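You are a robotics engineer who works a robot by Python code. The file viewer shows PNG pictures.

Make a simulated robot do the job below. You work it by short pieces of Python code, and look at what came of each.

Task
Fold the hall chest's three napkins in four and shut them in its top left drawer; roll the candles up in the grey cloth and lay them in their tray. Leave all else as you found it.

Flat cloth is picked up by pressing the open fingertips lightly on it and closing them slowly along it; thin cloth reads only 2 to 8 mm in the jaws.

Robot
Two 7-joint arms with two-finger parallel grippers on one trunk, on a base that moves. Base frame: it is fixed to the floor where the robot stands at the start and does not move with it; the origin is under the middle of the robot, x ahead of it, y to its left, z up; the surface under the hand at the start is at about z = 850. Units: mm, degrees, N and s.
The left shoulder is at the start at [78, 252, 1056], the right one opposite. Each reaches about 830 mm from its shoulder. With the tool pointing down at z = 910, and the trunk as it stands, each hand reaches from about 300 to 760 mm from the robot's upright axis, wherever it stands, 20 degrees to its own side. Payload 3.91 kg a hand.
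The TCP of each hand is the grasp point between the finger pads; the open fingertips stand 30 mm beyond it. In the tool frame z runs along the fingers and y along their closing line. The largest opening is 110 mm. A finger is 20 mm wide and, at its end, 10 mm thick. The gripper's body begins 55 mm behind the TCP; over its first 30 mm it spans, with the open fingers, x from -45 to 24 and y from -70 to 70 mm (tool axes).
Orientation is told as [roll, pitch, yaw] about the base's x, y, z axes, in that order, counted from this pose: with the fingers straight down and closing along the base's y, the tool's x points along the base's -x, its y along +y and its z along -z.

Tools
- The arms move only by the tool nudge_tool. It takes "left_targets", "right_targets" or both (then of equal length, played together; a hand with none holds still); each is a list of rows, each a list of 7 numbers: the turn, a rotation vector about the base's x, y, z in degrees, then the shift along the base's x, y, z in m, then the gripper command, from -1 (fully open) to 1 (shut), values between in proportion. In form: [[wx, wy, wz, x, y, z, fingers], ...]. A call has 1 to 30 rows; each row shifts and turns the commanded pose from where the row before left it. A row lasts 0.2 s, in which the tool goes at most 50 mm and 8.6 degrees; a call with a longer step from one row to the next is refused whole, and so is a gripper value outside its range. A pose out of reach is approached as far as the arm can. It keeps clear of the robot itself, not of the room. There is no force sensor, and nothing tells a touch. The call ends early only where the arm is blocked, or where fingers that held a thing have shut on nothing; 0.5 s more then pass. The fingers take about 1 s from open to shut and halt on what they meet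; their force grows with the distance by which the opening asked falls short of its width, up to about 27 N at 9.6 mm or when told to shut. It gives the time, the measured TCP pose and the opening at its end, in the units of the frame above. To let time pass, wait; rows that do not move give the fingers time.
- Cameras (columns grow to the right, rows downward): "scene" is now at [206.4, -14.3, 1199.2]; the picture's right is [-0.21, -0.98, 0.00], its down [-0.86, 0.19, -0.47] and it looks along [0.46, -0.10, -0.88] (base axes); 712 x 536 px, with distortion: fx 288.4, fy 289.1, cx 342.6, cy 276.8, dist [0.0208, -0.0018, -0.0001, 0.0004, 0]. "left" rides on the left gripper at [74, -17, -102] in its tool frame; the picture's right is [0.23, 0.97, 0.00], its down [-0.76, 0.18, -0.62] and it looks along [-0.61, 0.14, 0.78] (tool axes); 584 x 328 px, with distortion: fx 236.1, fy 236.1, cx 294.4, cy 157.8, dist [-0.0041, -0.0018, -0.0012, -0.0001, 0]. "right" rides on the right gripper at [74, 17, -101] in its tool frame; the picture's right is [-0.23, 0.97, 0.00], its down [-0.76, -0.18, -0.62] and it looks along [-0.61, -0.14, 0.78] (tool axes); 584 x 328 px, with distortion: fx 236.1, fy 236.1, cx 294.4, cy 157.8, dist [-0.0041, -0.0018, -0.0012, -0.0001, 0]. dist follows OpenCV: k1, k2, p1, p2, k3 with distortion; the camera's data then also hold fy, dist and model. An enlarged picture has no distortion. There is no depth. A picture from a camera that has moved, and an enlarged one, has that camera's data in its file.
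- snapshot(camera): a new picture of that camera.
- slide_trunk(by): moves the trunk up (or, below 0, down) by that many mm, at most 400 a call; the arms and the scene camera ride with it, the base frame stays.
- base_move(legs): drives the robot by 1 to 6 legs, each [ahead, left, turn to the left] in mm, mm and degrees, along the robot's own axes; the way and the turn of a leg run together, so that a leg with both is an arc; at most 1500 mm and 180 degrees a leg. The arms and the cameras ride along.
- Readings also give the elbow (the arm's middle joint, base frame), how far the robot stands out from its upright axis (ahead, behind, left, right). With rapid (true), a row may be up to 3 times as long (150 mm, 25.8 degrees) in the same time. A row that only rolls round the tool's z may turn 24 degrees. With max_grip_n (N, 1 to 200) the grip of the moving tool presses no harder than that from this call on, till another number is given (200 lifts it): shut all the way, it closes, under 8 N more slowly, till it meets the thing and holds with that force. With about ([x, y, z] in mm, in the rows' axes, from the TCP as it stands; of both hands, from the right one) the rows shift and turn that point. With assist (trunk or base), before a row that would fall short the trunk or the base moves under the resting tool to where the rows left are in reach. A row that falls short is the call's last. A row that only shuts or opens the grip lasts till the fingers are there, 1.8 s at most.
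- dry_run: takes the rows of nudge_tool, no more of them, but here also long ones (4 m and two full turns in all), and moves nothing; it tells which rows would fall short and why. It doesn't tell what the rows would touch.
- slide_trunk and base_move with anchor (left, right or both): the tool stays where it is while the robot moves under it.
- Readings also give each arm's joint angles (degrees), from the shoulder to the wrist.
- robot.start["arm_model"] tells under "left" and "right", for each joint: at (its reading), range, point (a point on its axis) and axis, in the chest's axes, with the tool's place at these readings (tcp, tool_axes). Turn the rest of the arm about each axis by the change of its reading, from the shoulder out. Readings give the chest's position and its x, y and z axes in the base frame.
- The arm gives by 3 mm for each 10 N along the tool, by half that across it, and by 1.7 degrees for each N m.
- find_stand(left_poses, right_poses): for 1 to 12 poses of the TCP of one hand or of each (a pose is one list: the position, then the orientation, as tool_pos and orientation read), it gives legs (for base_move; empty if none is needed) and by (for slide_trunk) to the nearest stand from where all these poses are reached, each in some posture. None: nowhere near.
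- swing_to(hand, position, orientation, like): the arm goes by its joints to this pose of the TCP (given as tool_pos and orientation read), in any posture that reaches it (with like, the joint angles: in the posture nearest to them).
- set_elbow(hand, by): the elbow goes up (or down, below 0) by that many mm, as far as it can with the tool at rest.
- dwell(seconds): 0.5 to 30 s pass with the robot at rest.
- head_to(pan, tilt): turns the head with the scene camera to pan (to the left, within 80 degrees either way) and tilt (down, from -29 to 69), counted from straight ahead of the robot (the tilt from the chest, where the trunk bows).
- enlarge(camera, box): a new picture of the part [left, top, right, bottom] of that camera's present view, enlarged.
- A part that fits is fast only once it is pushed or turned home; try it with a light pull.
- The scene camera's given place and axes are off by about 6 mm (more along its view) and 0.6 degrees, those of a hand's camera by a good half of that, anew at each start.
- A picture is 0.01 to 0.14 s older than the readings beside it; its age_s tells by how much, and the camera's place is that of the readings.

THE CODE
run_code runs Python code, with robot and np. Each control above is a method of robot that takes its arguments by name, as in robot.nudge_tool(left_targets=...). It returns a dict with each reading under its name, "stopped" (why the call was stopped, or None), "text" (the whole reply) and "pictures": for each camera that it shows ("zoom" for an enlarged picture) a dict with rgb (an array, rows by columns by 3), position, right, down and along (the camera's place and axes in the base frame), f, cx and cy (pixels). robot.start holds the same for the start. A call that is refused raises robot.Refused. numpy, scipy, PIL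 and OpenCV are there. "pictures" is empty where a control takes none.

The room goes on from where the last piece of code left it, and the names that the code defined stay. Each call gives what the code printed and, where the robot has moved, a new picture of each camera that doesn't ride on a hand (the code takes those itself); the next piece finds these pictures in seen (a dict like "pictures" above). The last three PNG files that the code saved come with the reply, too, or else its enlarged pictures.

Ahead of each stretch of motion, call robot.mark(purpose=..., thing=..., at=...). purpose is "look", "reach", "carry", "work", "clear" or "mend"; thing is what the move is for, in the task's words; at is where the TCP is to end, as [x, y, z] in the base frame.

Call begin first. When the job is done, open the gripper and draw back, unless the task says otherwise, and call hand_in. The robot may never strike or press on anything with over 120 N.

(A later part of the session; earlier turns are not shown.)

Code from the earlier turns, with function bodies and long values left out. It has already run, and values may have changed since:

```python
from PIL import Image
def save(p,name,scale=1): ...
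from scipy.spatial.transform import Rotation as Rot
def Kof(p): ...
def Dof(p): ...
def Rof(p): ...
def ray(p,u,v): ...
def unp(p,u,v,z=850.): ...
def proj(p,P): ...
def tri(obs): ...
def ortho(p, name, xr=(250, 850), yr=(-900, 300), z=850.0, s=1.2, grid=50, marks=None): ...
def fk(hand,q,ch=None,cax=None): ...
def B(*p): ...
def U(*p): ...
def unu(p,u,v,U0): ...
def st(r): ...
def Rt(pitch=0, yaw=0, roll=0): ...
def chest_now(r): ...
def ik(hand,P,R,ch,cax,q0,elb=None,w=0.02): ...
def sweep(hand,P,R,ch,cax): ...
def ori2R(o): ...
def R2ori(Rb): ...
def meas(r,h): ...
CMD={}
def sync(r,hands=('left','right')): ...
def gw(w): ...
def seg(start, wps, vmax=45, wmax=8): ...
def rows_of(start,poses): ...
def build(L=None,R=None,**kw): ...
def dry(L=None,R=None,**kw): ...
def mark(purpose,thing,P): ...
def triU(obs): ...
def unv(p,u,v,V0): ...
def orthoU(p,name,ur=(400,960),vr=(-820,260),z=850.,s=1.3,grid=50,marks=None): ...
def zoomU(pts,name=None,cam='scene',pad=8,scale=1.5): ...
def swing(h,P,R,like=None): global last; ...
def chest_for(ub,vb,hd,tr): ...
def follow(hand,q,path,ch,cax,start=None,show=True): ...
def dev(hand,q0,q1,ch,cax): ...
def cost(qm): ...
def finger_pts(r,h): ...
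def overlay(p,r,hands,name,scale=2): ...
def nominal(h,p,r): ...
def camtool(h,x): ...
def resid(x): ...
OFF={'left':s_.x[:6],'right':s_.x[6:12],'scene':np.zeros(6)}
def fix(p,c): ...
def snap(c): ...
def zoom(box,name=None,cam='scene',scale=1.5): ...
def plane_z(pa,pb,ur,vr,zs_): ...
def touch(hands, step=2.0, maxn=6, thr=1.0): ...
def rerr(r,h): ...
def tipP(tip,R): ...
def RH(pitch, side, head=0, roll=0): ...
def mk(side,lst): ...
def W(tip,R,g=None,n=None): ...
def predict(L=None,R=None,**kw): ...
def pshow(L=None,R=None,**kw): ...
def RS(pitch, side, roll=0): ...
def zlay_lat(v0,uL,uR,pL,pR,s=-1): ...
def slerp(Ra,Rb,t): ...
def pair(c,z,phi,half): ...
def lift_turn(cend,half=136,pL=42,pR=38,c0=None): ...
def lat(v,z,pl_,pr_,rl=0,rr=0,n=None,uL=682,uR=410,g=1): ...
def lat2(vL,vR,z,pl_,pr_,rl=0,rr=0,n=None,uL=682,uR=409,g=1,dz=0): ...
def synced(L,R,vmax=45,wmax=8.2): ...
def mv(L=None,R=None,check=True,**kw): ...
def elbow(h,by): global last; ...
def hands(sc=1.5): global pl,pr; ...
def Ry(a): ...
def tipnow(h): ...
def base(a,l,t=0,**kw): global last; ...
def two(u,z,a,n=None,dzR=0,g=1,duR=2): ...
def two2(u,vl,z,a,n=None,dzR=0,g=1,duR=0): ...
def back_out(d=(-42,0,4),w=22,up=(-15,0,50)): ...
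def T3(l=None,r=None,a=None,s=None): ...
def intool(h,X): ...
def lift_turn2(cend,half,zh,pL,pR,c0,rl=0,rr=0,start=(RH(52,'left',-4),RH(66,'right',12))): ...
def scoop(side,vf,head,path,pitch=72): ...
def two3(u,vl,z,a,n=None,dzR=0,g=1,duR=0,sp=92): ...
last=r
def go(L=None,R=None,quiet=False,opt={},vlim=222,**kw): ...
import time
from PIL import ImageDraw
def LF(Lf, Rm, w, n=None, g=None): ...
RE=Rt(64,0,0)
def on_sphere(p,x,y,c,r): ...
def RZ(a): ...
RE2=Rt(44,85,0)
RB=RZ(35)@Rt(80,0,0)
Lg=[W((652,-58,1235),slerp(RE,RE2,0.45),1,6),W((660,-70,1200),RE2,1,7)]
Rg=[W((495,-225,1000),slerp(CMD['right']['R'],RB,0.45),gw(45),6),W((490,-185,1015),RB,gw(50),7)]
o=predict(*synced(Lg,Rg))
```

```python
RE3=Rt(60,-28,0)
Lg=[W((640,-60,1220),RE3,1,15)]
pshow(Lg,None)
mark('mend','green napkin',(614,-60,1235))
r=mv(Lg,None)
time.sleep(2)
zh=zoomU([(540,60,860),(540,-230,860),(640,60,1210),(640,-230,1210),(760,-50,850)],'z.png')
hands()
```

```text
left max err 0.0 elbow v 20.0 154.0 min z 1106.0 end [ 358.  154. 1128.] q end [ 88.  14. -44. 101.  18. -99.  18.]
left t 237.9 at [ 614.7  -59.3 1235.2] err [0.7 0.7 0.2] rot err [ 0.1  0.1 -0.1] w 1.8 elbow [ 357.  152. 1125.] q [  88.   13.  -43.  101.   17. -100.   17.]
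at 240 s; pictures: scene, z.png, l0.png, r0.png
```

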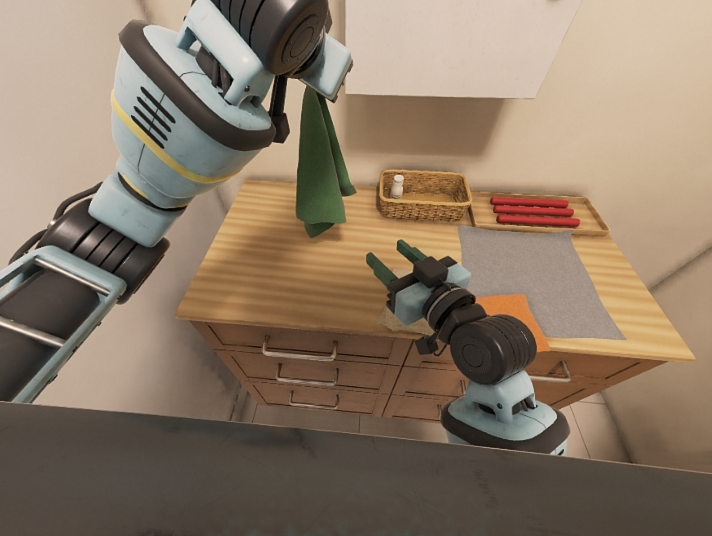

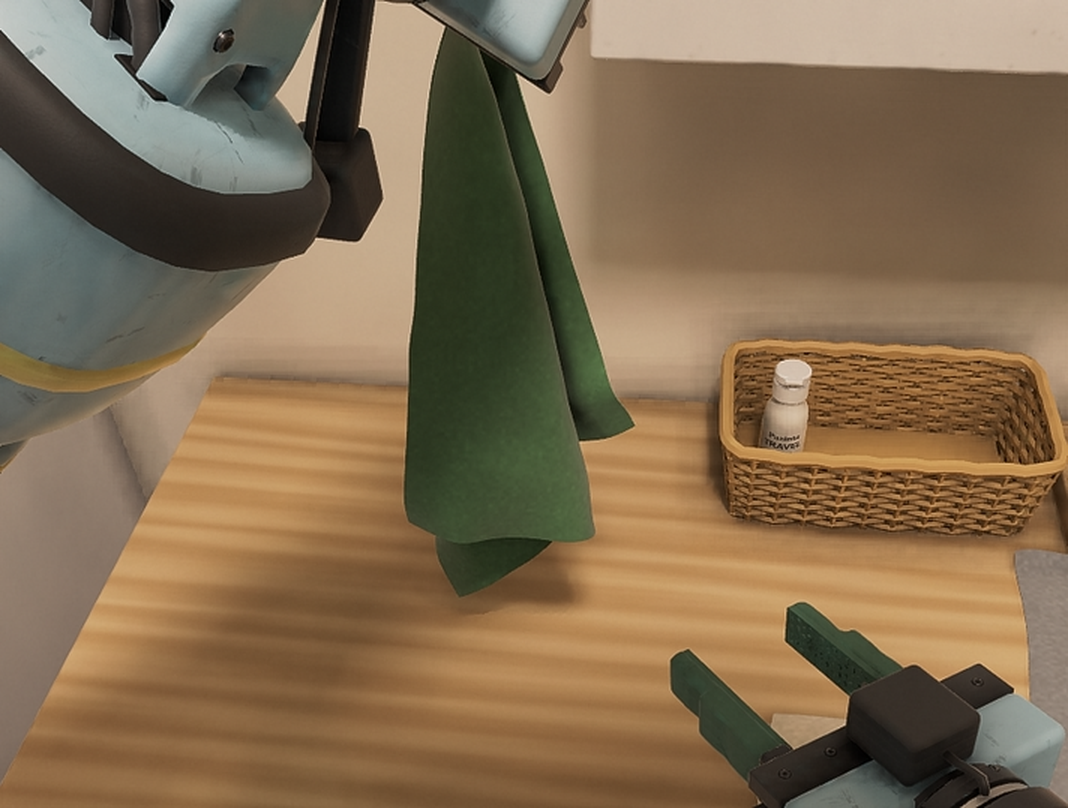

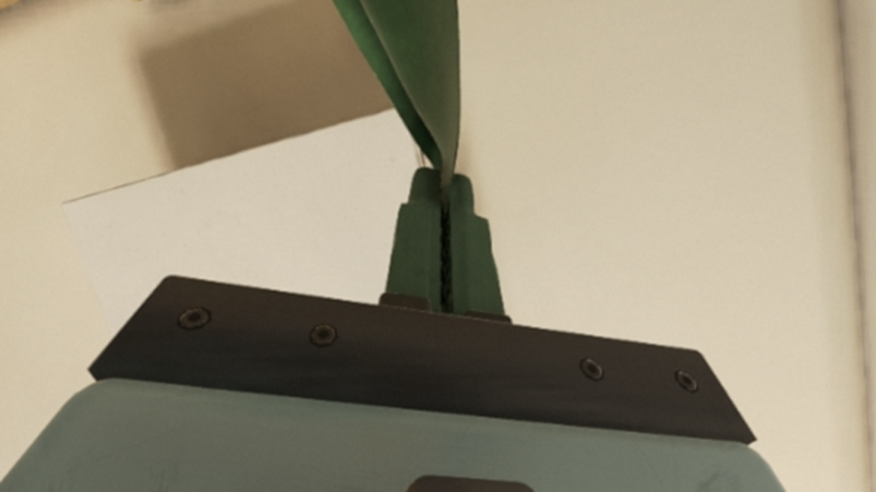

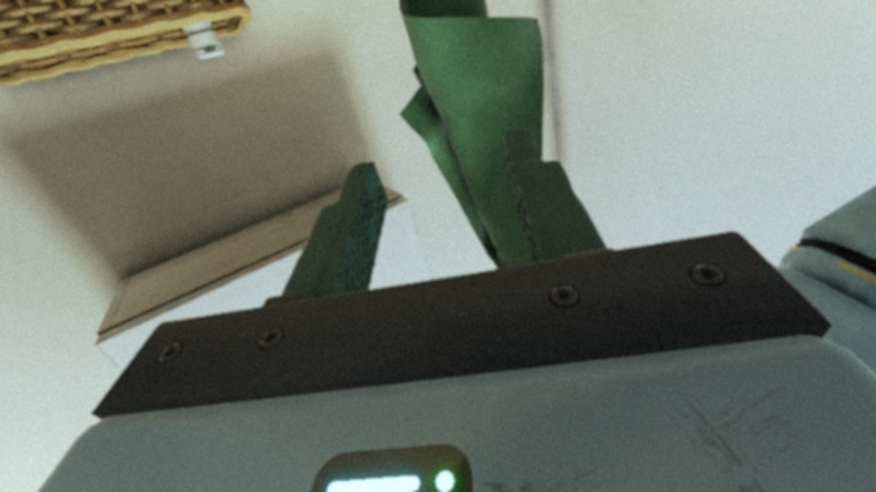

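```python
zh=zoom((290,140,380,245),'z.png')
zr=zoom((230,0,390,110),'zr.png','right')
```

```text
at 240 s; pictures: z.png, zr.png
```

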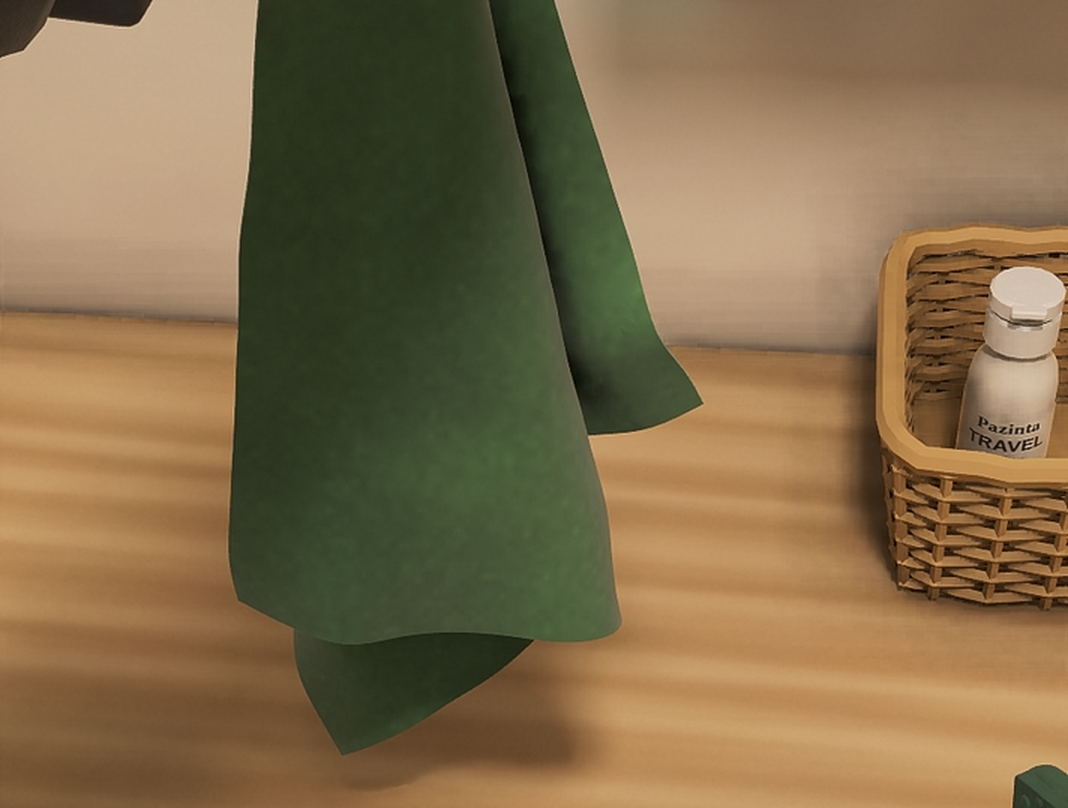

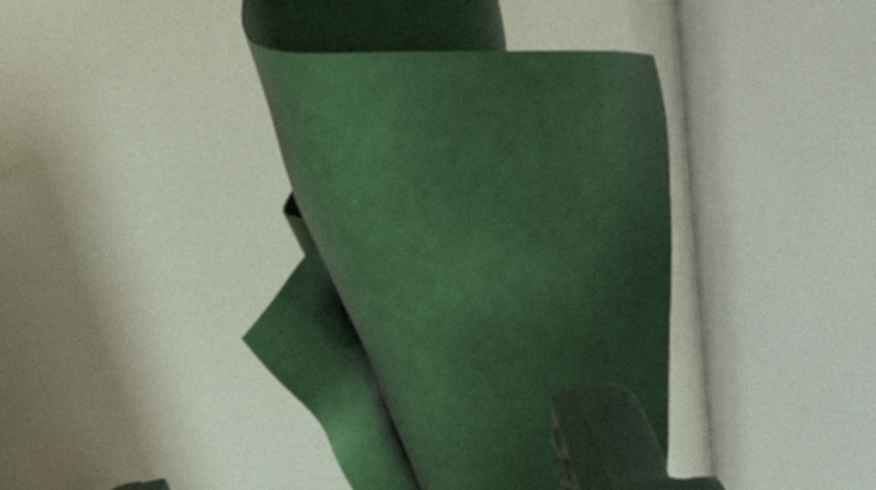

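```python
A=tipnow('left')
for nm,a,b in [('D',(704,403),(243,339)),('kink',(660,337),(320,420)),('E4',(625,433),(300,262)),('B?',(238,598),(654,56)),('foldR',(620,625),(247,35))]:
    X,e=triU([(zh,a[0]/1.5,a[1]/1.5),(zr,b[0]/1.5,b[1]/1.5)]); print(nm,X,e,np.linalg.norm(X-A).round())
print(U(zr['position']))
```

```text
D [ 656.9 -129.9 1015.7] [4.8 4.8] 217.0
kink [ 646.4 -117.9 1042.2] [5.1 5.1] 187.0
E4 [ 658.7 -107.3 1001.7] [6.6 6.6] 224.0
B? [614.4  -6.9 973.1] [4.8 4.8] 254.0
foldR [ 646.9 -110.1  945.3] [3.6 3.6] 279.0
[ 366.4140414  -251.50767469  972.49403439]
at 240 s; pictures: none, as the robot has not moved
```

```python
print(OFF)
P,Rm=meas(last,'right'); w=last['right_gripper_width']
pts=np.array([P+Rm@np.array([x,s*(w/2+y),30]) for s in(-1,1) for x in(-10,10) for y in (0,10)])
zt=zoomU(pts,None,pad=14)
def overlay(p,pts,name,sc=1.5):
    im=Image.fromarray(p['rgb']).resize((int(p['rgb'].shape[1]*sc),int(p['rgb'].shape[0]*sc)),Image.LANCZOS); d=ImageDraw.Draw(im)
    for x,y in proj(p,B(np.array(pts,float)))*sc: d.ellipse([x-3,y-3,x+3,y+3],fill=(255,0,0))
    im.save(name)
overlay(zt,pts,'z.png')
pr=snap('right'); overlay(pr,np.r_[pts,[[790,-95,1153],[790,-465,1153],[928,-95,1153]]],'r0.png')
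ps=snap('scene'); overlay(ps,[[790,-95,1153],[790,-465,1153],[427,232,848.4],[427,-789,848.4],[928,232,848.4],[928,-789,848.4]],'s.png')
```

```text
{'left': array([ 0.73238555, -3.13888517,  1.95302734,  0.24289674,  0.07665553,
       -0.37583563]), 'right': array([1.32599009, 4.43857748, 7.1536288 , 0.36345237, 0.44191461,
       0.46015609]), 'scene': array([0., 0., 0., 0., 0., 0.])}
at 240 s; pictures: z.png, r0.png, s.png
```

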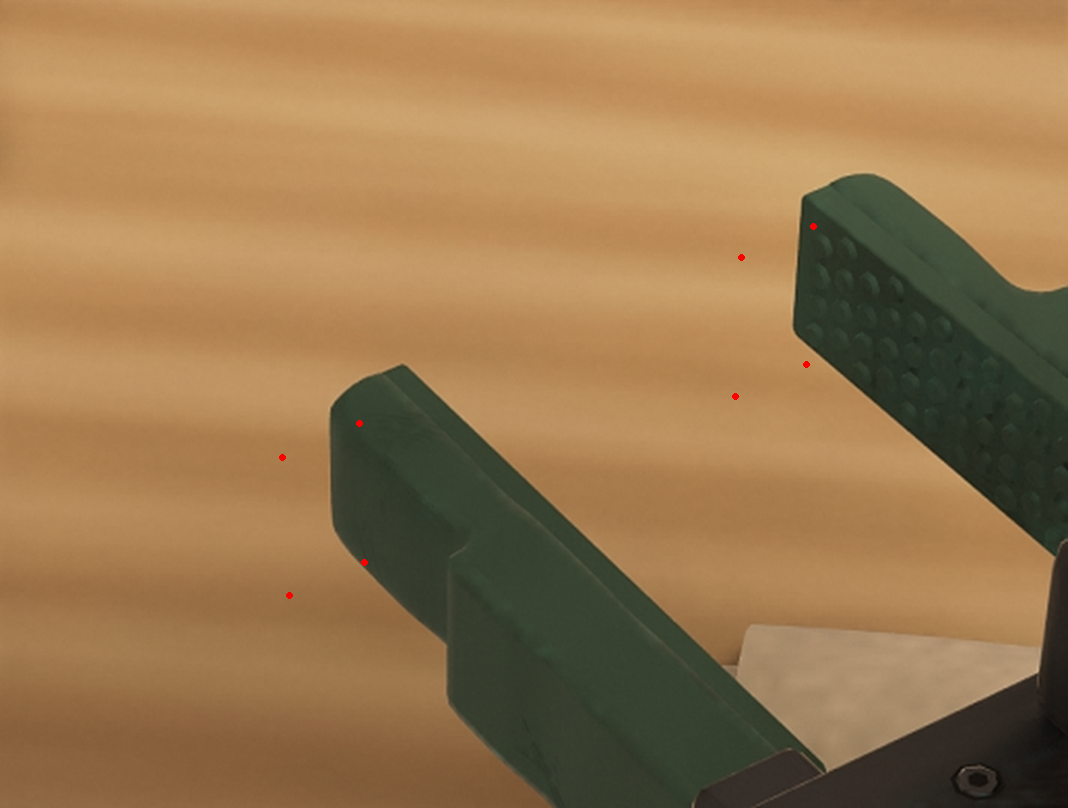

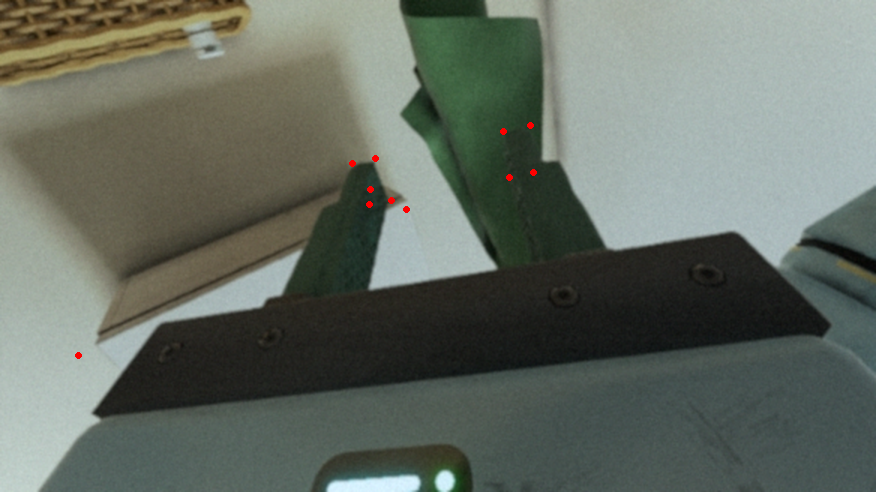

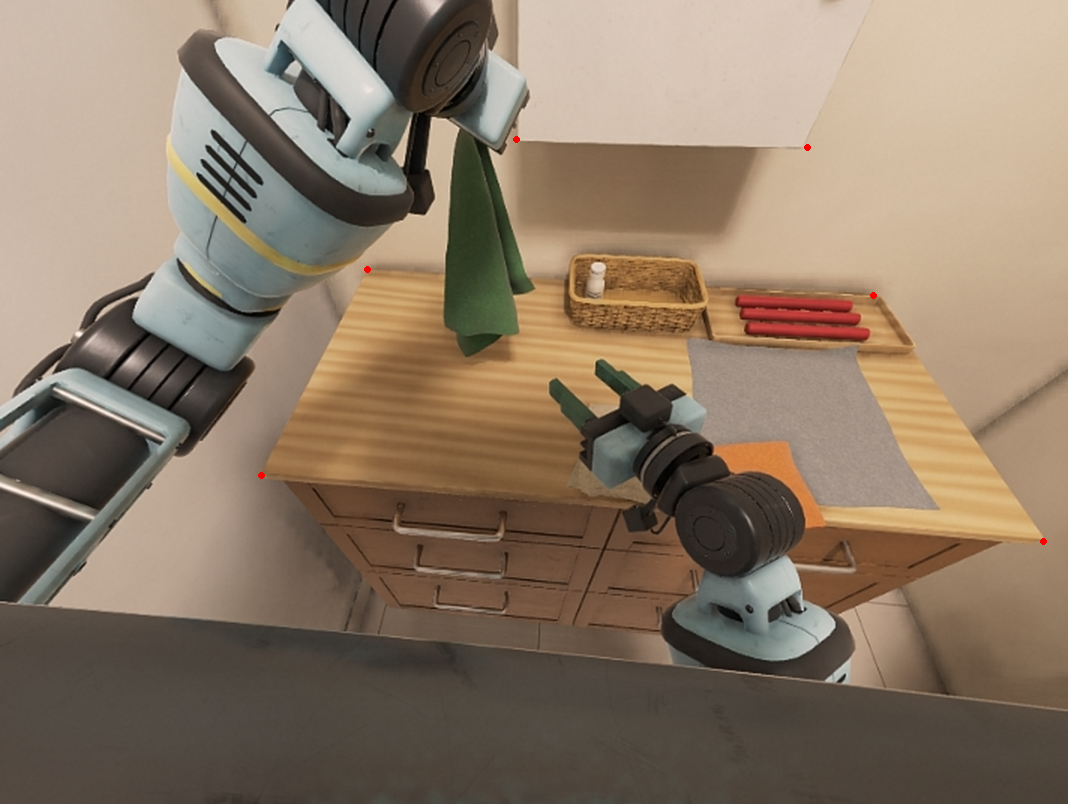

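```python
def shifted(p,ref,Xu,px,sc=1.5):
    # shift camera p's position so that known point Xu (uvz) is seen at px of picture ref
    d=ray(ref,px[0]/sc,px[1]/sc); o=np.array(ref['position']); X=B(np.array(Xu,float)); off=(X-o)-((X-o)@d)*d
    q=dict(p); q['position']=np.array(p['position'])+off; return q,U(off).round(1)
zh2,off=shifted(zh,zt,(pts[0]+pts[4])/2 if False else P+Rm@np.array([-10,0,30]),((803+403)/2,(196+364)/2)); print(off)
for nm,a,b in [('D',(704,403),(243,339)),('kink',(660,337),(320,420)),('E4',(625,433),(300,262)),('B?',(238,598),(654,56)),('foldR',(620,625),(247,35))]:
    X,e=triU([(zh2,a[0]/1.5,a[1]/1.5),(zr,b[0]/1.5,b[1]/1.5)]); print(nm,X,e,np.linalg.norm(X-A).round())
```

```text
[-4.7  4.9 -5.1]
D [ 651.5 -128.4 1013.5] [1. 1.] 218.0
kink [ 641.4 -116.5 1039.7] [1.3 1.3] 189.0
E4 [ 653.7 -105.9  999.6] [2.6 2.6] 226.0
B? [611.3  -4.9 971. ] [0.6 0.6] 257.0
foldR [ 642.  -108.5  943.8] [0.4 0.4] 280.0
at 240 s; pictures: none, as the robot has not moved
```

```python
RB2=RZ(75)@Rt(54,0,0)
tD=np.array([650,-108.6,1011.])
Rg=[W((570,-195,1040),slerp(CMD['right']['R'],RB2,0.55),gw(40),4),W(tD-RB2[:,2]*48,RB2,gw(36),4)]
pshow(None,Rg+[W(tD,RB2,gw(36),4)])
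mark('reach','green napkin',tipP(tD,RB2))
r=mv(None,Rg)
zh=zoom((310,150,400,240),'z.png')
pr=snap('right'); save(pr,'r0.png',1.5)
zr=zoom((200,20,400,150),'zr.png','right')
```

```text
right max err 0.0 elbow v -441.0 -381.0 min z 888.0 end [ 329. -381. 1044.] q end [ 72.  -3. -21.  62.  58. -78. -49.]
right t 242.4 at [ 633.6 -169.3 1057.3] err [-0.   0.3  0.5] rot err [0.1 0.  0.2] w 36.0 elbow [ 329. -412. 1042.] q [ 71.   2. -21.  69.  62. -82. -45.]
at 242 s; pictures: scene, z.png, r0.png, zr.png
```

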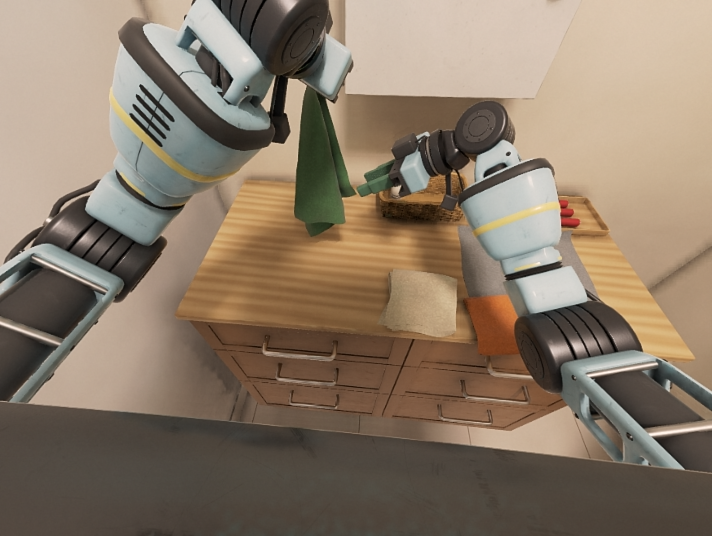

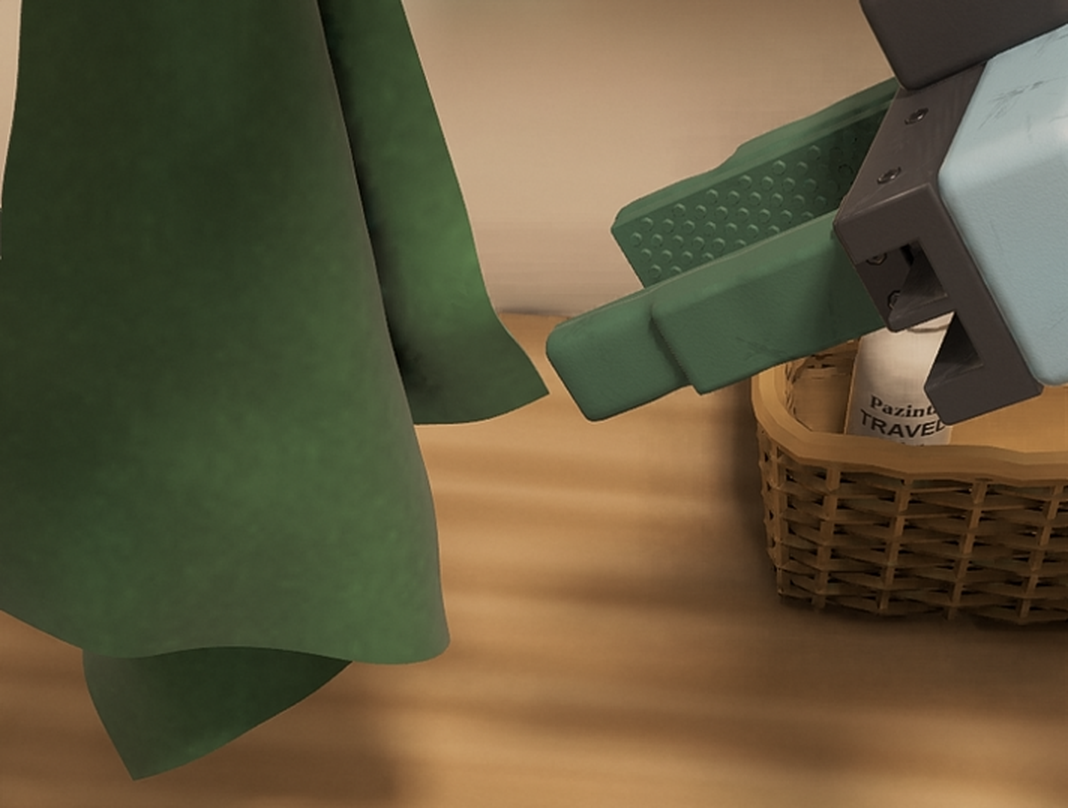

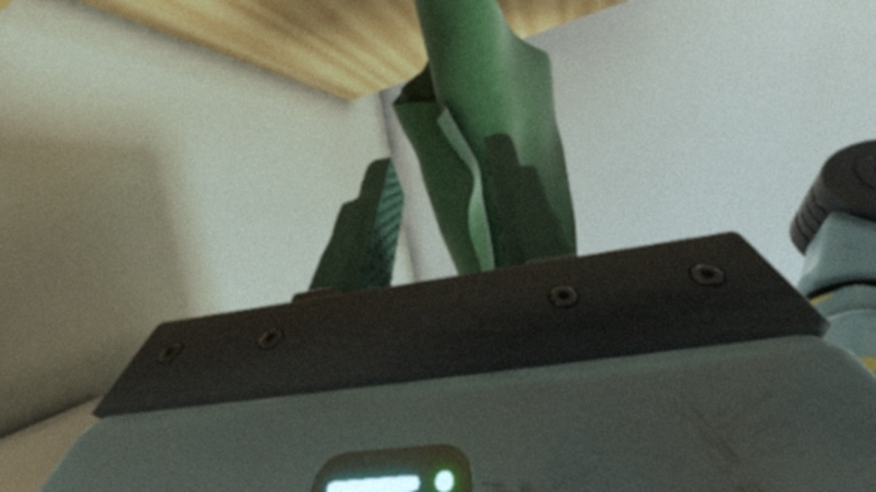

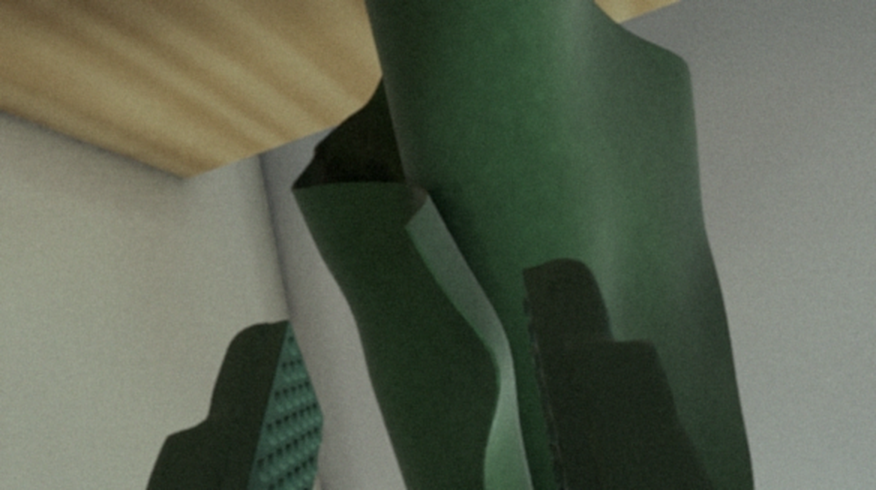

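```python
P,Rm=meas(last,'right'); w=last['right_gripper_width']
# far finger's upper inner tip corner is at (611,229)
cand=[P+Rm@np.array([-10,s*w/2,30]) for s in (-1,1)]; far=max(cand,key=lambda x:x[0])
zh2,off=shifted(zh,zh,far,(612,228)); print(off)
for nm,a,b in [('D',(549,394),(404,228)),('kink',(495,312),(495,360)),('E4',(465,422),(428,195)),('E4b',(420,424),(390,182))]:
    X,e=triU([(zh2,a[0]/1.5,a[1]/1.5),(zr,b[0]/1.5,b[1]/1.5)]); print(nm,X,e,intool('right',X))
```

```text
[-4.4  1.2 -6.9]
D [ 642.6 -133.1 1015.9] [0.5 0.5] [11.7  0.6 54.5]
kink [ 634.7 -120.8 1041. ] [0.3 0.3] [-14.4  11.4  47.8]
E4 [ 643.9 -114.  1005.7] [0.2 0.2] [ 8.9  4.2 75.7]
E4b [ 655.5 -102.6  996.4] [0.7 0.7] [ 8.2 -4.1 92.5]
at 242 s; pictures: none, as the robot has not moved
```

```python
P0=CMD['right']['P']; P1=P0+RB2@np.array([0.5,5,42])
mark('reach','green napkin',P1)
r=mv(None,[(P0+RB2@np.array([0.5,4,20]),RB2,gw(32),2),(P1,RB2,gw(30),2),(P1,RB2,gw(30),1),(P1,RB2,1,3)])
zh=zoom((290,140,400,245),'z.png')
zr=zoom((200,20,400,150),'zr.png','right')
```

```text
right t 249.1 at [ 638.  -135.4 1032. ] err [0.5 0.3 0.2] rot err [0.2 0.  0.2] w 1.8 elbow [ 328. -391. 1041.] q [ 71.  -1. -23.  64.  60. -78. -47.]
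at 249 s; pictures: scene, z.png, zr.png
```

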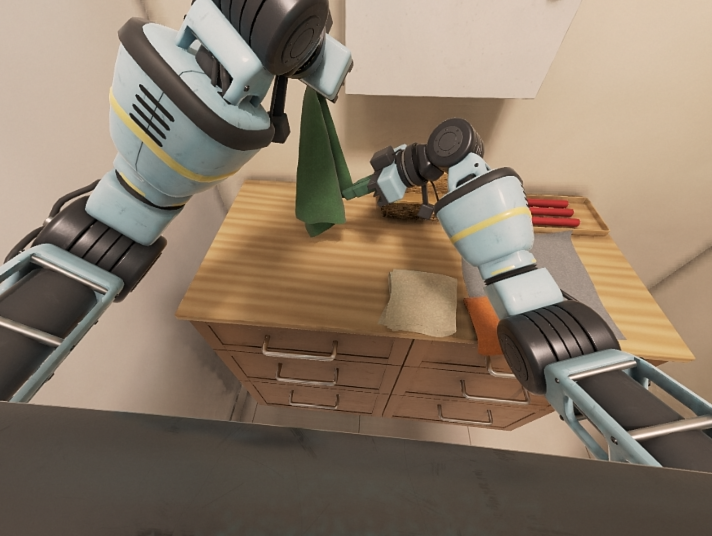

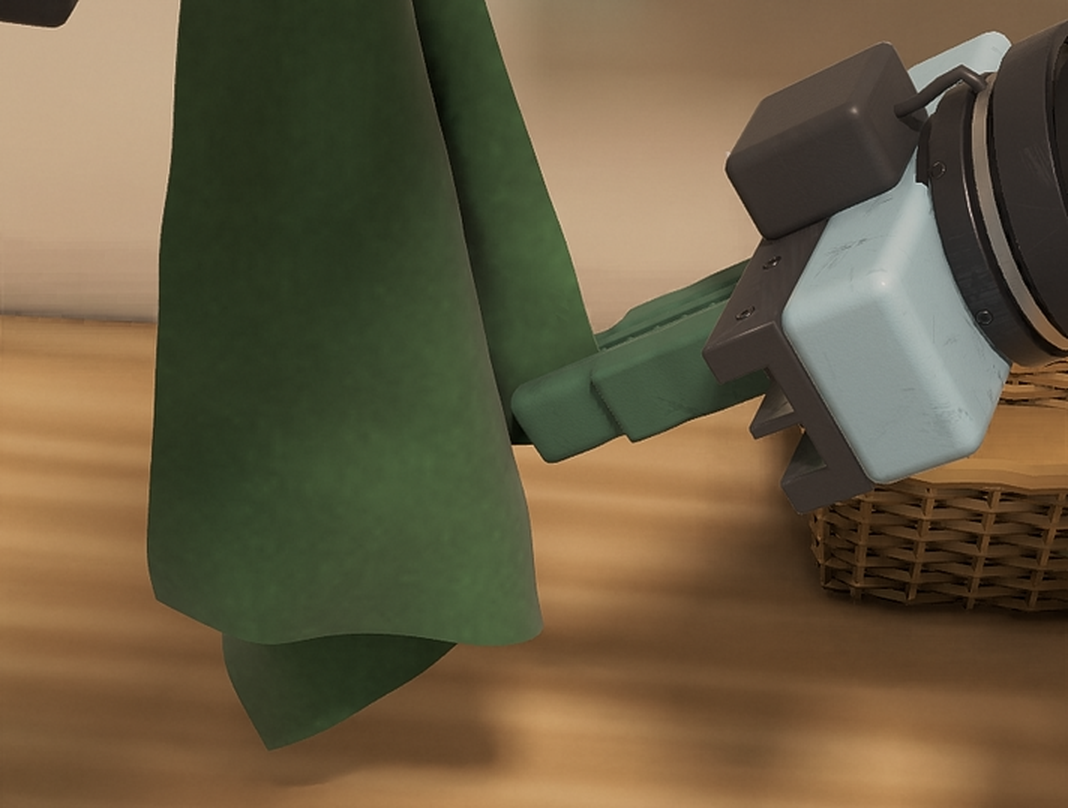

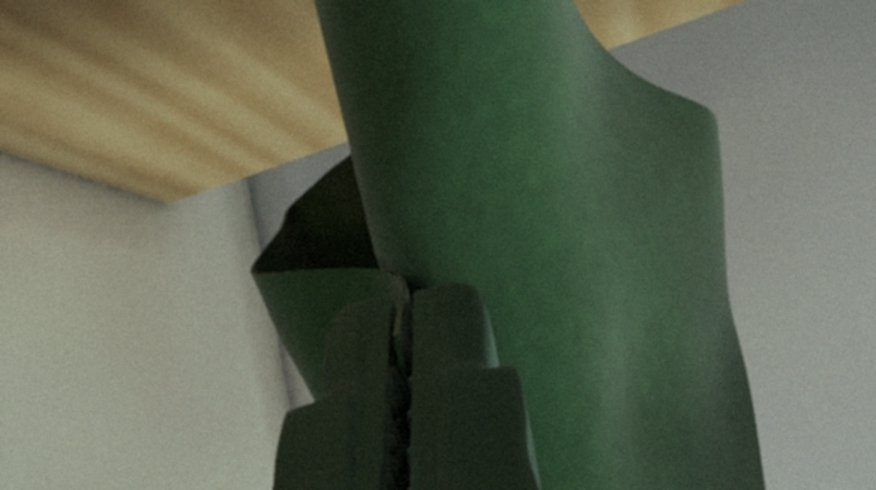

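```python
def RN(p,roll): return Rt(p,0,roll)        # near (left) hand
def RF(p,roll): return Rt(p,180,roll)      # far (right) hand
RLe,RRe=RN(48,-22),RF(28,22)
RLs,RRs=CMD['left']['R'],CMD['right']['R']
print(tipnow('left'),tipnow('right'))
Ls=[];Rs=[]
for t,a,d,n in [(0.25,(580,-85,1228),(660,-125,1050),4),(0.5,(510,-110,1215),(665,-135,1090),4),(0.78,(452,-132,1178),(655,-142,1110),5),(1,(422,-145,1140),(644,-145,1115),4)]:
    Ls.append(W(a,slerp(RLs,RLe,t),1,n)); Rs.append(W(d,slerp(RRs,RRe,t),1,n)); print(np.linalg.norm(np.array(a)-d).round())
pshow(Ls,Rs)
def latm(v,z,pl_,pr_,rl,rr,n=None,uL=422,uR=644,dz=22,g=1,dv=0):
    return W((uL,v,z+dz),RN(pl_,rl),g,n),W((uR,v+dv,z),RF(pr_,rr),g,n)
test=[latm(-110,1070,48,28,-22,24,3),latm(-40,1010,48,30,-20,28,4),latm(40,960,48,32,-15,32,4),latm(-40,960,48,32,-10,32,4),latm(-130,866,48,32,0,35,4,dz=5)]
o=predict(*synced(Ls+[t[0] for t in test],Rs+[t[1] for t in test]))
for h in o: print(h,o[h]['err']); print(np.c_[o[h]['Q'][::3],o[h]['E'][::3]].round())
```

```text
[ 640.  -60. 1220.] [ 643.83797182 -112.2784857  1014.12220302]
199.0
201.0
214.0
223.0
left max err 0.0 elbow v 134.0 169.0 min z 1084.0 end [ 339.  169. 1084.] q end [  80.   17.  -52.  138.   37. -109.   74.]
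right max err 0.0 elbow v -431.0 -391.0 min z 1055.0 end [ 369. -431. 1148.] q end [  92.    8.  -49.   75.   54.  -87. -133.]
left 30.804577982185698
[[ 8.800e+01  1.300e+01 -4.300e+01  1.040e+02  1.900e+01 -1.020e+02
   2.000e+01  3.580e+02  1.500e+02  1.125e+03]
 [ 8.700e+01  1.000e+01 -4.000e+01  1.100e+02  2.100e+01 -1.100e+02
   2.600e+01  3.580e+02  1.350e+02  1.119e+03]
 [ 9.100e+01  1.500e+01 -4.600e+01  1.190e+02  3.300e+01 -1.120e+02
   4.400e+01  3.600e+02  1.590e+02  1.140e+03]
 [ 9.100e+01  1.700e+01 -4.900e+01  1.260e+02  3.900e+01 -1.120e+02
   5.800e+01  3.580e+02  1.690e+02  1.142e+03]
 [ 8.800e+01  1.700e+01 -5.100e+01  1.320e+02  4.100e+01 -1.120e+02
   6.700e+01  3.540e+02  1.680e+02  1.127e+03]
 [ 8.200e+01  1.700e+01 -5.100e+01  1.370e+02  3.800e+01 -1.100e+02
   7.300e+01  3.440e+02  1.680e+02  1.095e+03]
 [ 6.500e+01  1.400e+01 -4.300e+01  1.410e+02  2.800e+01 -1.120e+02
   6.000e+01  2.980e+02  1.570e+02  1.011e+03]
 [ 4.600e+01  8.000e+00 -2.800e+01  1.410e+02  1.800e+01 -1.120e+02
   3.600e+01  2.220e+02  1.250e+02  9.360e+02]
 [ 2.900e+01 -1.100e+01 -6.000e+00  1.410e+02  8.000e+00 -1.100e+02
   1.000e+00  1.390e+02  2.900e+01  9.020e+02]
 [ 2.300e+01 -1.700e+01  1.000e+01  1.410e+02  1.000e+01 -1.050e+02
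  -1.700e+01  1.050e+02  5.000e+00  8.990e+02]
 [ 2.600e+01  8.000e+00 -2.400e+01  1.410e+02  2.000e+00 -1.000e+02
   2.300e+01  1.190e+02  1.320e+02  8.920e+02]
 [ 2.700e+01  1.100e+01 -4.500e+01  1.340e+02 -1.600e+01 -9.500e+01
   4.000e+01  1.150e+02  1.380e+02  8.920e+02]]
right 0.00034252196209179207
[[ 7.400e+01 -1.000e+00 -2.400e+01  6.200e+01  6.100e+01 -7.900e+01
  -5.300e+01  3.360e+02 -3.920e+02  1.055e+03]
 [ 8.300e+01 -0.000e+00 -2.900e+01  5.500e+01  6.200e+01 -8.300e+01
  -7.300e+01  3.560e+02 -3.920e+02  1.101e+03]
 [ 8.900e+01 -0.000e+00 -3.300e+01  5.400e+01  6.100e+01 -8.700e+01
  -9.000e+01  3.670e+02 -3.910e+02  1.134e+03]
 [ 9.200e+01  1.000e+00 -3.800e+01  5.700e+01  5.900e+01 -8.800e+01
  -1.050e+02  3.700e+02 -3.970e+02  1.148e+03]
 [ 9.300e+01  4.000e+00 -4.300e+01  6.400e+01  5.800e+01 -8.900e+01
  -1.170e+02  3.710e+02 -4.090e+02  1.152e+03]
 [ 9.200e+01  7.000e+00 -4.800e+01  7.300e+01  5.500e+01 -8.800e+01
  -1.290e+02  3.700e+02 -4.250e+02  1.149e+03]
 [ 9.000e+01  6.000e+00 -5.100e+01  7.400e+01  5.300e+01 -8.300e+01
  -1.330e+02  3.660e+02 -4.200e+02  1.131e+03]
 [ 8.600e+01  1.000e+00 -5.300e+01  7.000e+01  4.900e+01 -7.500e+01
  -1.330e+02  3.590e+02 -3.920e+02  1.109e+03]
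 [ 8.300e+01 -5.000e+00 -5.600e+01  6.200e+01  4.600e+01 -6.600e+01
  -1.340e+02  3.500e+02 -3.540e+02  1.094e+03]
 [ 8.200e+01 -1.400e+01 -5.800e+01  4.700e+01  4.500e+01 -5.400e+01
  -1.380e+02  3.360e+02 -3.030e+02  1.096e+03]
 [ 7.900e+01 -3.000e+00 -5.700e+01  6.200e+01  4.600e+01 -5.800e+01
  -1.370e+02  3.410e+02 -3.640e+02  1.072e+03]
 [ 7.200e+01  6.000e+00 -5.600e+01  6.900e+01  5.000e+01 -5.500e+01
  -1.420e+02  3.260e+02 -4.200e+02  1.038e+03]]
at 249 s; pictures: none, as the robot has not moved
```

```python
np.set_printoptions(suppress=True,linewidth=160)
```

```text
at 249 s; pictures: none, as the robot has not moved
```

```python
def vpredict(L,R,shift,after=0):
    L,R=synced(L,R); ps=build(L,R); ch,cax=chest_now(last); out={}
    n0=sum(w[3] for w in (L or R)[:after])
    for h in ps:
        q=np.array(last[h+'_joint angles'],float); E=[];errs=[];Q=[];Wr=[]
        for i,(P,Rm,g) in enumerate(ps[h]):
            f=min(1,(i+1)/max(n0,1))
            q,e,pts=ik(h,P,Rm,ch+np.array(shift)*f,cax,q); E.append(pts[3]); errs.append(e); Q.append(q); Wr.append(pts[5])
        out[h]=dict(E=np.array(E),err=max(errs),Q=np.array(Q),Wr=np.array(Wr))
    return out
def vshow(o):
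    for h in o:
        Q=o[h]['Q']; print(' ',h,'err',round(o[h]['err'],1),'q4',Q[:,3].min().round(),Q[:,3].max().round(),'q6',Q[:,5].min().round(),'q2',Q[:,1].min().round(),'q7',Q[:,6].min().round(),Q[:,6].max().round(),'elbow v',o[h]['E'][:,1].min().round(),o[h]['E'][:,1].max().round())
test=[latm(-110,1070,48,28,-20,24,3),latm(-45,1010,48,30,-14,28,4),latm(20,965,48,32,-8,32,4),latm(-50,960,48,32,-5,32,4),latm(-130,866,48,32,0,35,4,dz=5)]
for sh in [(0,0,0),(-45,0,0),(-45,40,0),(-60,40,0),(-70,20,0)]:
    print(sh); vshow(vpredict(Ls+[t[0] for t in test],Rs+[t[1] for t in test],sh,4))
```

```text
(0, 0, 0)
  left err 30.7 q4 104.0 141.0 q6 -112.0 q2 5.0 q7 19.0 74.0 elbow v 111.0 184.0
  right err 0.0 q4 53.0 75.0 q6 -89.0 q2 -10.0 q7 -151.0 -53.0 elbow v -448.0 -323.0
(-45, 0, 0)
  left err 0.0 q4 103.0 139.0 q6 -112.0 q2 9.0 q7 19.0 67.0 elbow v 127.0 306.0
  right err 0.0 q4 26.0 61.0 q6 -85.0 q2 -19.0 q7 -163.0 -54.0 elbow v -414.0 -276.0
(-45, 40, 0)
  left err 0.0 q4 103.0 137.0 q6 -112.0 q2 7.0 q7 20.0 72.0 elbow v 130.0 316.0
  right err 0.0 q4 42.0 64.0 q6 -87.0 q2 -11.0 q7 -167.0 -54.0 elbow v -396.0 -285.0
(-60, 40, 0)
  left err 0.0 q4 103.0 135.0 q6 -112.0 q2 5.0 q7 20.0 67.0 elbow v 128.0 300.0
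  right err 0.0 q4 32.0 61.0 q6 -86.0 q2 -14.0 q7 -169.0 -54.0 elbow v -394.0 -265.0
(-70, 20, 0)
  left err 0.0 q4 103.0 134.0 q6 -112.0 q2 6.0 q7 19.0 63.0 elbow v 126.0 283.0
  right err 5.8 q4 14.0 61.0 q6 -84.0 q2 -20.0 q7 -169.0 -54.0 elbow v -399.0 -246.0
at 249 s; pictures: none, as the robot has not moved
```

```python
def plan1(p0,r0,p1,r1,rr=34):
    RLe,RRe=RN(p0,r0),RF(28,24); Ls=[];Rs=[]
    for t,a,d,n in [(0.25,(580,-85,1228),(660,-125,1050),4),(0.5,(510,-110,1210),(665,-135,1088),4),(0.78,(452,-132,1172),(655,-142,1105),5),(1,(422,-145,1135),(644,-145,1110),4)]:
        Ls.append(W(a,slerp(RLs,RLe,t),1,n)); Rs.append(W(d,slerp(RRs,RRe,t),1,n))
    test=[latm(-110,1065,p0,28,r0,26,3),latm(-45,1000,(p0+p1)/2,30,(r0+r1)/2,30,4),latm(15,950,p1,32,r1,rr,4),latm(-50,950,p1,32,r1,rr,4),latm(-130,866,p1,32,r1,rr,4,dz=5)]
    return Ls+[t[0] for t in test],Rs+[t[1] for t in test]
for sh in [(-35,0,0),(-45,20,0)]:
  for a in [(48,-10,48,0),(48,0,48,10),(55,-10,55,10),(40,-20,35,0),(55,0,45,20)]:
    print(sh,a); o=vpredict(*plan1(*a),sh,4); vshow(o); print('   min wrist L - right forearm', min(np.linalg.norm(o['left']['Wr'][i]-(o['right']['E'][i]*s+o['right']['Wr'][i]*(1-s))) for i in range(len(o['left']['Wr'])) for s in np.linspace(0,1,6)).round())
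```

```text
(-35, 0, 0) (48, -10, 48, 0)
  left err 0.0 q4 103.0 139.0 q6 -112.0 q2 9.0 q7 20.0 88.0 elbow v 130.0 318.0
  right err 0.0 q4 36.0 64.0 q6 -85.0 q2 -15.0 q7 -160.0 -54.0 elbow v -417.0 -297.0
   min wrist L - right forearm 258.0
(-35, 0, 0) (48, 0, 48, 10)
  left err 0.0 q4 103.0 136.0 q6 -112.0 q2 9.0 q7 20.0 106.0 elbow v 126.0 284.0
  right err 0.0 q4 36.0 64.0 q6 -85.0 q2 -15.0 q7 -160.0 -54.0 elbow v -417.0 -297.0
   min wrist L - right forearm 225.0
(-35, 0, 0) (55, -10, 55, 10)
  left err 0.0 q4 104.0 139.0 q6 -112.0 q2 9.0 q7 20.0 106.0 elbow v 128.0 284.0
  right err 0.0 q4 36.0 64.0 q6 -85.0 q2 -15.0 q7 -160.0 -54.0 elbow v -417.0 -297.0
   min wrist L - right forearm 236.0
(-35, 0, 0) (40, -20, 35, 0)
  left err 0.0 q4 103.0 135.0 q6 -112.0 q2 9.0 q7 20.0 74.0 elbow v 130.0 288.0
  right err 0.0 q4 36.0 64.0 q6 -85.0 q2 -15.0 q7 -160.0 -54.0 elbow v -417.0 -297.0
   min wrist L - right forearm 241.0
(-35, 0, 0) (55, 0, 45, 20)
  left err 0.0 q4 102.0 133.0 q6 -112.0 q2 3.0 q7 20.0 114.0 elbow v 83.0 245.0
  right err 0.0 q4 36.0 64.0 q6 -85.0 q2 -15.0 q7 -160.0 -54.0 elbow v -417.0 -297.0
   min wrist L - right forearm 186.0
(-45, 20, 0) (48, -10, 48, 0)
  left err 0.0 q4 103.0 136.0 q6 -112.0 q2 8.0 q7 20.0 88.0 elbow v 129.0 317.0
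  right err 0.0 q4 36.0 63.0 q6 -85.0 q2 -14.0 q7 -164.0 -54.0 elbow v -403.0 -288.0
   min wrist L - right forearm 247.0
(-45, 20, 0) (48, 0, 48, 10)
  left err 0.0 q4 103.0 132.0 q6 -112.0 q2 8.0 q7 20.0 104.0 elbow v 127.0 284.0
  right err 0.0 q4 36.0 63.0 q6 -85.0 q2 -14.0 q7 -164.0 -54.0 elbow v -403.0 -288.0
   min wrist L - right forearm 214.0
(-45, 20, 0) (55, -10, 55, 10)
  left err 0.0 q4 103.0 135.0 q6 -112.0 q2 8.0 q7 20.0 104.0 elbow v 130.0 283.0
  right err 0.0 q4 36.0 63.0 q6 -85.0 q2 -14.0 q7 -164.0 -54.0 elbow v -403.0 -288.0
   min wrist L - right forearm 224.0
(-45, 20, 0) (40, -20, 35, 0)
  left err 0.0 q4 103.0 131.0 q6 -112.0 q2 8.0 q7 20.0 74.0 elbow v 129.0 286.0
  right err 0.0 q4 36.0 63.0 q6 -85.0 q2 -14.0 q7 -164.0 -54.0 elbow v -403.0 -288.0
   min wrist L - right forearm 231.0
(-45, 20, 0) (55, 0, 45, 20)
  left err 0.0 q4 97.0 129.0 q6 -112.0 q2 -0.0 q7 20.0 111.0 elbow v 86.0 245.0
  right err 0.0 q4 36.0 63.0 q6 -85.0 q2 -14.0 q7 -164.0 -54.0 elbow v -403.0 -288.0
   min wrist L - right forearm 175.0
at 249 s; pictures: none, as the robot has not moved
```

```python
def vpredict(L,R,shift,after=0,turn=0):
    L,R=synced(L,R); ps=build(L,R); ch,cax=chest_now(last); out={}
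    c0=U([*last['robot x, y, heading'][:2],0])
    n0=sum(w[3] for w in (L or R)[:after])
    for h in ps:
        q=np.array(last[h+'_joint angles'],float); E=[];errs=[];Q=[];Wr=[]
        for i,(P,Rm,g) in enumerate(ps[h]):
            f=min(1,(i+1)/max(n0,1)); Rz=RZ(turn*f)
            q,e,pts=ik(h,P,Rm,c0+Rz@(ch-c0)+np.array(shift)*f,cax@Rz.T,q); E.append(pts[3]); errs.append(e); Q.append(q); Wr.append(pts[5])
        out[h]=dict(E=np.array(E),err=max(errs),Q=np.array(Q),Wr=np.array(Wr))
    return out
def plan1(p0,r0,p1,r1,rr=30,vm=-25):
    RLe,RRe=RN(p0,r0),RF(28,22); Ls=[];Rs=[]
    for t,a,d,n in [(0.25,(580,-90,1225),(660,-130,1050),4),(0.5,(510,-125,1205),(665,-145,1088),4),(0.78,(452,-150,1168),(655,-160,1105),5),(1,(422,-165,1135),(644,-165,1110),4)]:
        Ls.append(W(a,slerp(RLs,RLe,t),1,n)); Rs.append(W(d,slerp(RRs,RRe,t),1,n))
    test=[latm(-130,1065,p0,28,r0,26,3),latm(-75,1005,(p0+p1)/2,30,(r0+r1)/2,28,4),latm(vm,955,p1,32,r1,rr,4),latm(-80,950,p1,32,r1,rr,4),latm(-145,866,p1,32,r1,rr,4,dz=5)]
    return Ls+[t[0] for t in test],Rs+[t[1] for t in test]
for sh,tn in [((0,0,0),0),((-35,0,0),0),((-20,0,0),15),((-40,0,0),15)]:
  for a in [(48,-20,48,-10),(55,-10,55,5),(60,-20,60,-5),(55,0,45,20)]:
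    print(sh,tn,a); o=vpredict(*plan1(*a),sh,4,tn); vshow(o)
```

```text
(0, 0, 0) 0 (48, -20, 48, -10)
  left err 18.1 q4 104.0 141.0 q6 -112.0 q2 4.0 q7 20.0 78.0 elbow v 101.0 203.0
  right err 0.0 q4 55.0 78.0 q6 -89.0 q2 -4.0 q7 -145.0 -53.0 elbow v -454.0 -362.0
(0, 0, 0) 0 (55, -10, 55, 5)
  left err 5.9 q4 104.0 141.0 q6 -112.0 q2 8.0 q7 20.0 117.0 elbow v 113.0 257.0
  right err 0.0 q4 55.0 78.0 q6 -89.0 q2 -4.0 q7 -145.0 -53.0 elbow v -454.0 -362.0
(0, 0, 0) 0 (60, -20, 60, -5)
  left err 25.9 q4 104.0 141.0 q6 -112.0 q2 5.0 q7 20.0 75.0 elbow v 103.0 262.0
  right err 0.0 q4 55.0 78.0 q6 -89.0 q2 -4.0 q7 -145.0 -53.0 elbow v -454.0 -362.0
(0, 0, 0) 0 (55, 0, 45, 20)
  left err 0.0 q4 104.0 135.0 q6 -112.0 q2 -4.0 q7 20.0 124.0 elbow v 47.0 182.0
  right err 0.0 q4 55.0 78.0 q6 -89.0 q2 -4.0 q7 -145.0 -53.0 elbow v -454.0 -362.0
(-35, 0, 0) 0 (48, -20, 48, -10)
  left err 0.0 q4 103.0 139.0 q6 -112.0 q2 8.0 q7 20.0 71.0 elbow v 124.0 288.0
  right err 0.0 q4 46.0 66.0 q6 -87.0 q2 -9.0 q7 -154.0 -54.0 elbow v -427.0 -335.0
(-35, 0, 0) 0 (55, -10, 55, 5)
  left err 0.0 q4 103.0 137.0 q6 -112.0 q2 8.0 q7 20.0 93.0 elbow v 123.0 262.0
  right err 0.0 q4 46.0 66.0 q6 -87.0 q2 -9.0 q7 -154.0 -54.0 elbow v -427.0 -335.0
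(-35, 0, 0) 0 (60, -20, 60, -5)
  left err 0.0 q4 104.0 141.0 q6 -112.0 q2 6.0 q7 20.0 66.0 elbow v 109.0 256.0
  right err 0.0 q4 46.0 66.0 q6 -87.0 q2 -9.0 q7 -154.0 -54.0 elbow v -427.0 -335.0
(-35, 0, 0) 0 (55, 0, 45, 20)
  left err 0.0 q4 100.0 130.0 q6 -112.0 q2 -0.0 q7 20.0 115.0 elbow v 65.0 199.0
  right err 0.0 q4 46.0 66.0 q6 -87.0 q2 -9.0 q7 -154.0 -54.0 elbow v -427.0 -335.0
(-20, 0, 0) 15 (48, -20, 48, -10)
  left err 0.0 q4 103.0 129.0 q6 -112.0 q2 -9.0 q7 20.0 52.0 elbow v 94.0 223.0
  right err 0.0 q4 61.0 92.0 q6 -93.0 q2 1.0 q7 -137.0 -53.0 elbow v -480.0 -382.0
(-20, 0, 0) 15 (55, -10, 55, 5)
  left err 0.0 q4 103.0 128.0 q6 -112.0 q2 -6.0 q7 20.0 74.0 elbow v 112.0 234.0
  right err 0.0 q4 61.0 92.0 q6 -93.0 q2 1.0 q7 -137.0 -53.0 elbow v -480.0 -382.0
(-20, 0, 0) 15 (60, -20, 60, -5)
  left err 0.0 q4 103.0 131.0 q6 -108.0 q2 -5.0 q7 20.0 60.0 elbow v 110.0 229.0
  right err 0.0 q4 61.0 92.0 q6 -93.0 q2 1.0 q7 -137.0 -53.0 elbow v -480.0 -382.0
(-20, 0, 0) 15 (55, 0, 45, 20)
  left err 0.0 q4 91.0 121.0 q6 -112.0 q2 -12.0 q7 20.0 99.0 elbow v 81.0 208.0
  right err 0.0 q4 61.0 92.0 q6 -93.0 q2 1.0 q7 -137.0 -53.0 elbow v -480.0 -382.0
(-40, 0, 0) 15 (48, -20, 48, -10)
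  left err 0.0 q4 102.0 125.0 q6 -111.0 q2 -10.0 q7 20.0 49.0 elbow v 89.0 210.0
  right err 0.0 q4 59.0 86.0 q6 -92.0 q2 0.0 q7 -141.0 -53.0 elbow v -468.0 -373.0
(-40, 0, 0) 15 (55, -10, 55, 5)
  left err 0.0 q4 100.0 124.0 q6 -112.0 q2 -10.0 q7 20.0 65.0 elbow v 85.0 205.0
  right err 0.0 q4 59.0 86.0 q6 -92.0 q2 0.0 q7 -141.0 -53.0 elbow v -468.0 -373.0
(-40, 0, 0) 15 (60, -20, 60, -5)
  left err 0.0 q4 103.0 128.0 q6 -106.0 q2 -5.0 q7 20.0 59.0 elbow v 111.0 222.0
  right err 0.0 q4 59.0 86.0 q6 -92.0 q2 0.0 q7 -141.0 -53.0 elbow v -468.0 -373.0
(-40, 0, 0) 15 (55, 0, 45, 20)
  left err 0.0 q4 87.0 118.0 q6 -112.0 q2 -11.0 q7 20.0 92.0 elbow v 82.0 203.0
  right err 0.0 q4 59.0 86.0 q6 -92.0 q2 0.0 q7 -141.0 -53.0 elbow v -468.0 -373.0
at 249 s; pictures: none, as the robot has not moved
```

```python
Lp,Rp=plan1(55,0,46,20)
o=predict(*synced(Lp,Rp)); print(np.c_[o['left']['Q'][::3],o['left']['E'][::3]].round())
mark('work','green napkin',Lp[3][0])
r=mv(Lp[:4],Rp[:4])
zh=zoomU([(380,-60,840),(380,-300,840),(660,-60,1150),(660,-300,1150),(420,-165,1140)],'z.png')
hands()
```

```text
[[  88.   13.  -44.  104.   17. -102.   20.  358.  148. 1126.]
 [  87.    9.  -44.  110.   15. -112.   27.  360.  126. 1122.]
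 [ 102.   16.  -64.  117.   34. -112.   59.  367.  162. 1199.]
 [ 110.   16.  -75.  122.   42. -112.   79.  368.  157. 1240.]
 [ 115.   13.  -82.  126.   48. -112.   95.  368.  141. 1266.]
 [ 117.   10.  -86.  128.   49. -112.  107.  369.  123. 1272.]
 [ 115.   12.  -92.  133.   45. -111.  113.  369.  138. 1256.]
 [ 111.   16.  -98.  135.   43. -112.  115.  368.  159. 1232.]
 [ 110.   18. -105.  134.   44. -112.  119.  366.  171. 1225.]
 [ 109.   19. -111.  132.   46. -112.  121.  364.  180. 1214.]
 [ 109.   11. -111.  126.   49. -112.  123.  372.  134. 1215.]
 [ 103.    2. -115.  115.   46. -110.  125.  373.   81. 1180.]]
left t 253.0 at [ 399.7 -164.7 1152.2] err [ 2.3  0.3 -0. ] rot err [ 0.1 -0.2  0.1] w 1.8 elbow [ 372.  116. 1251.] q [ 113.    8.  -85.  129.   47. -115.  108.]
right t 253.0 at [ 630.4 -175.9 1135.5] err [-0.5  0.3  0.9] rot err [-0.1  0.2  0.3] w 1.8 elbow [ 367. -446. 1141.] q [  91.   10.  -48.   78.   55.  -88. -134.]
at 254 s; pictures: scene, z.png, l0.png, r0.png
```

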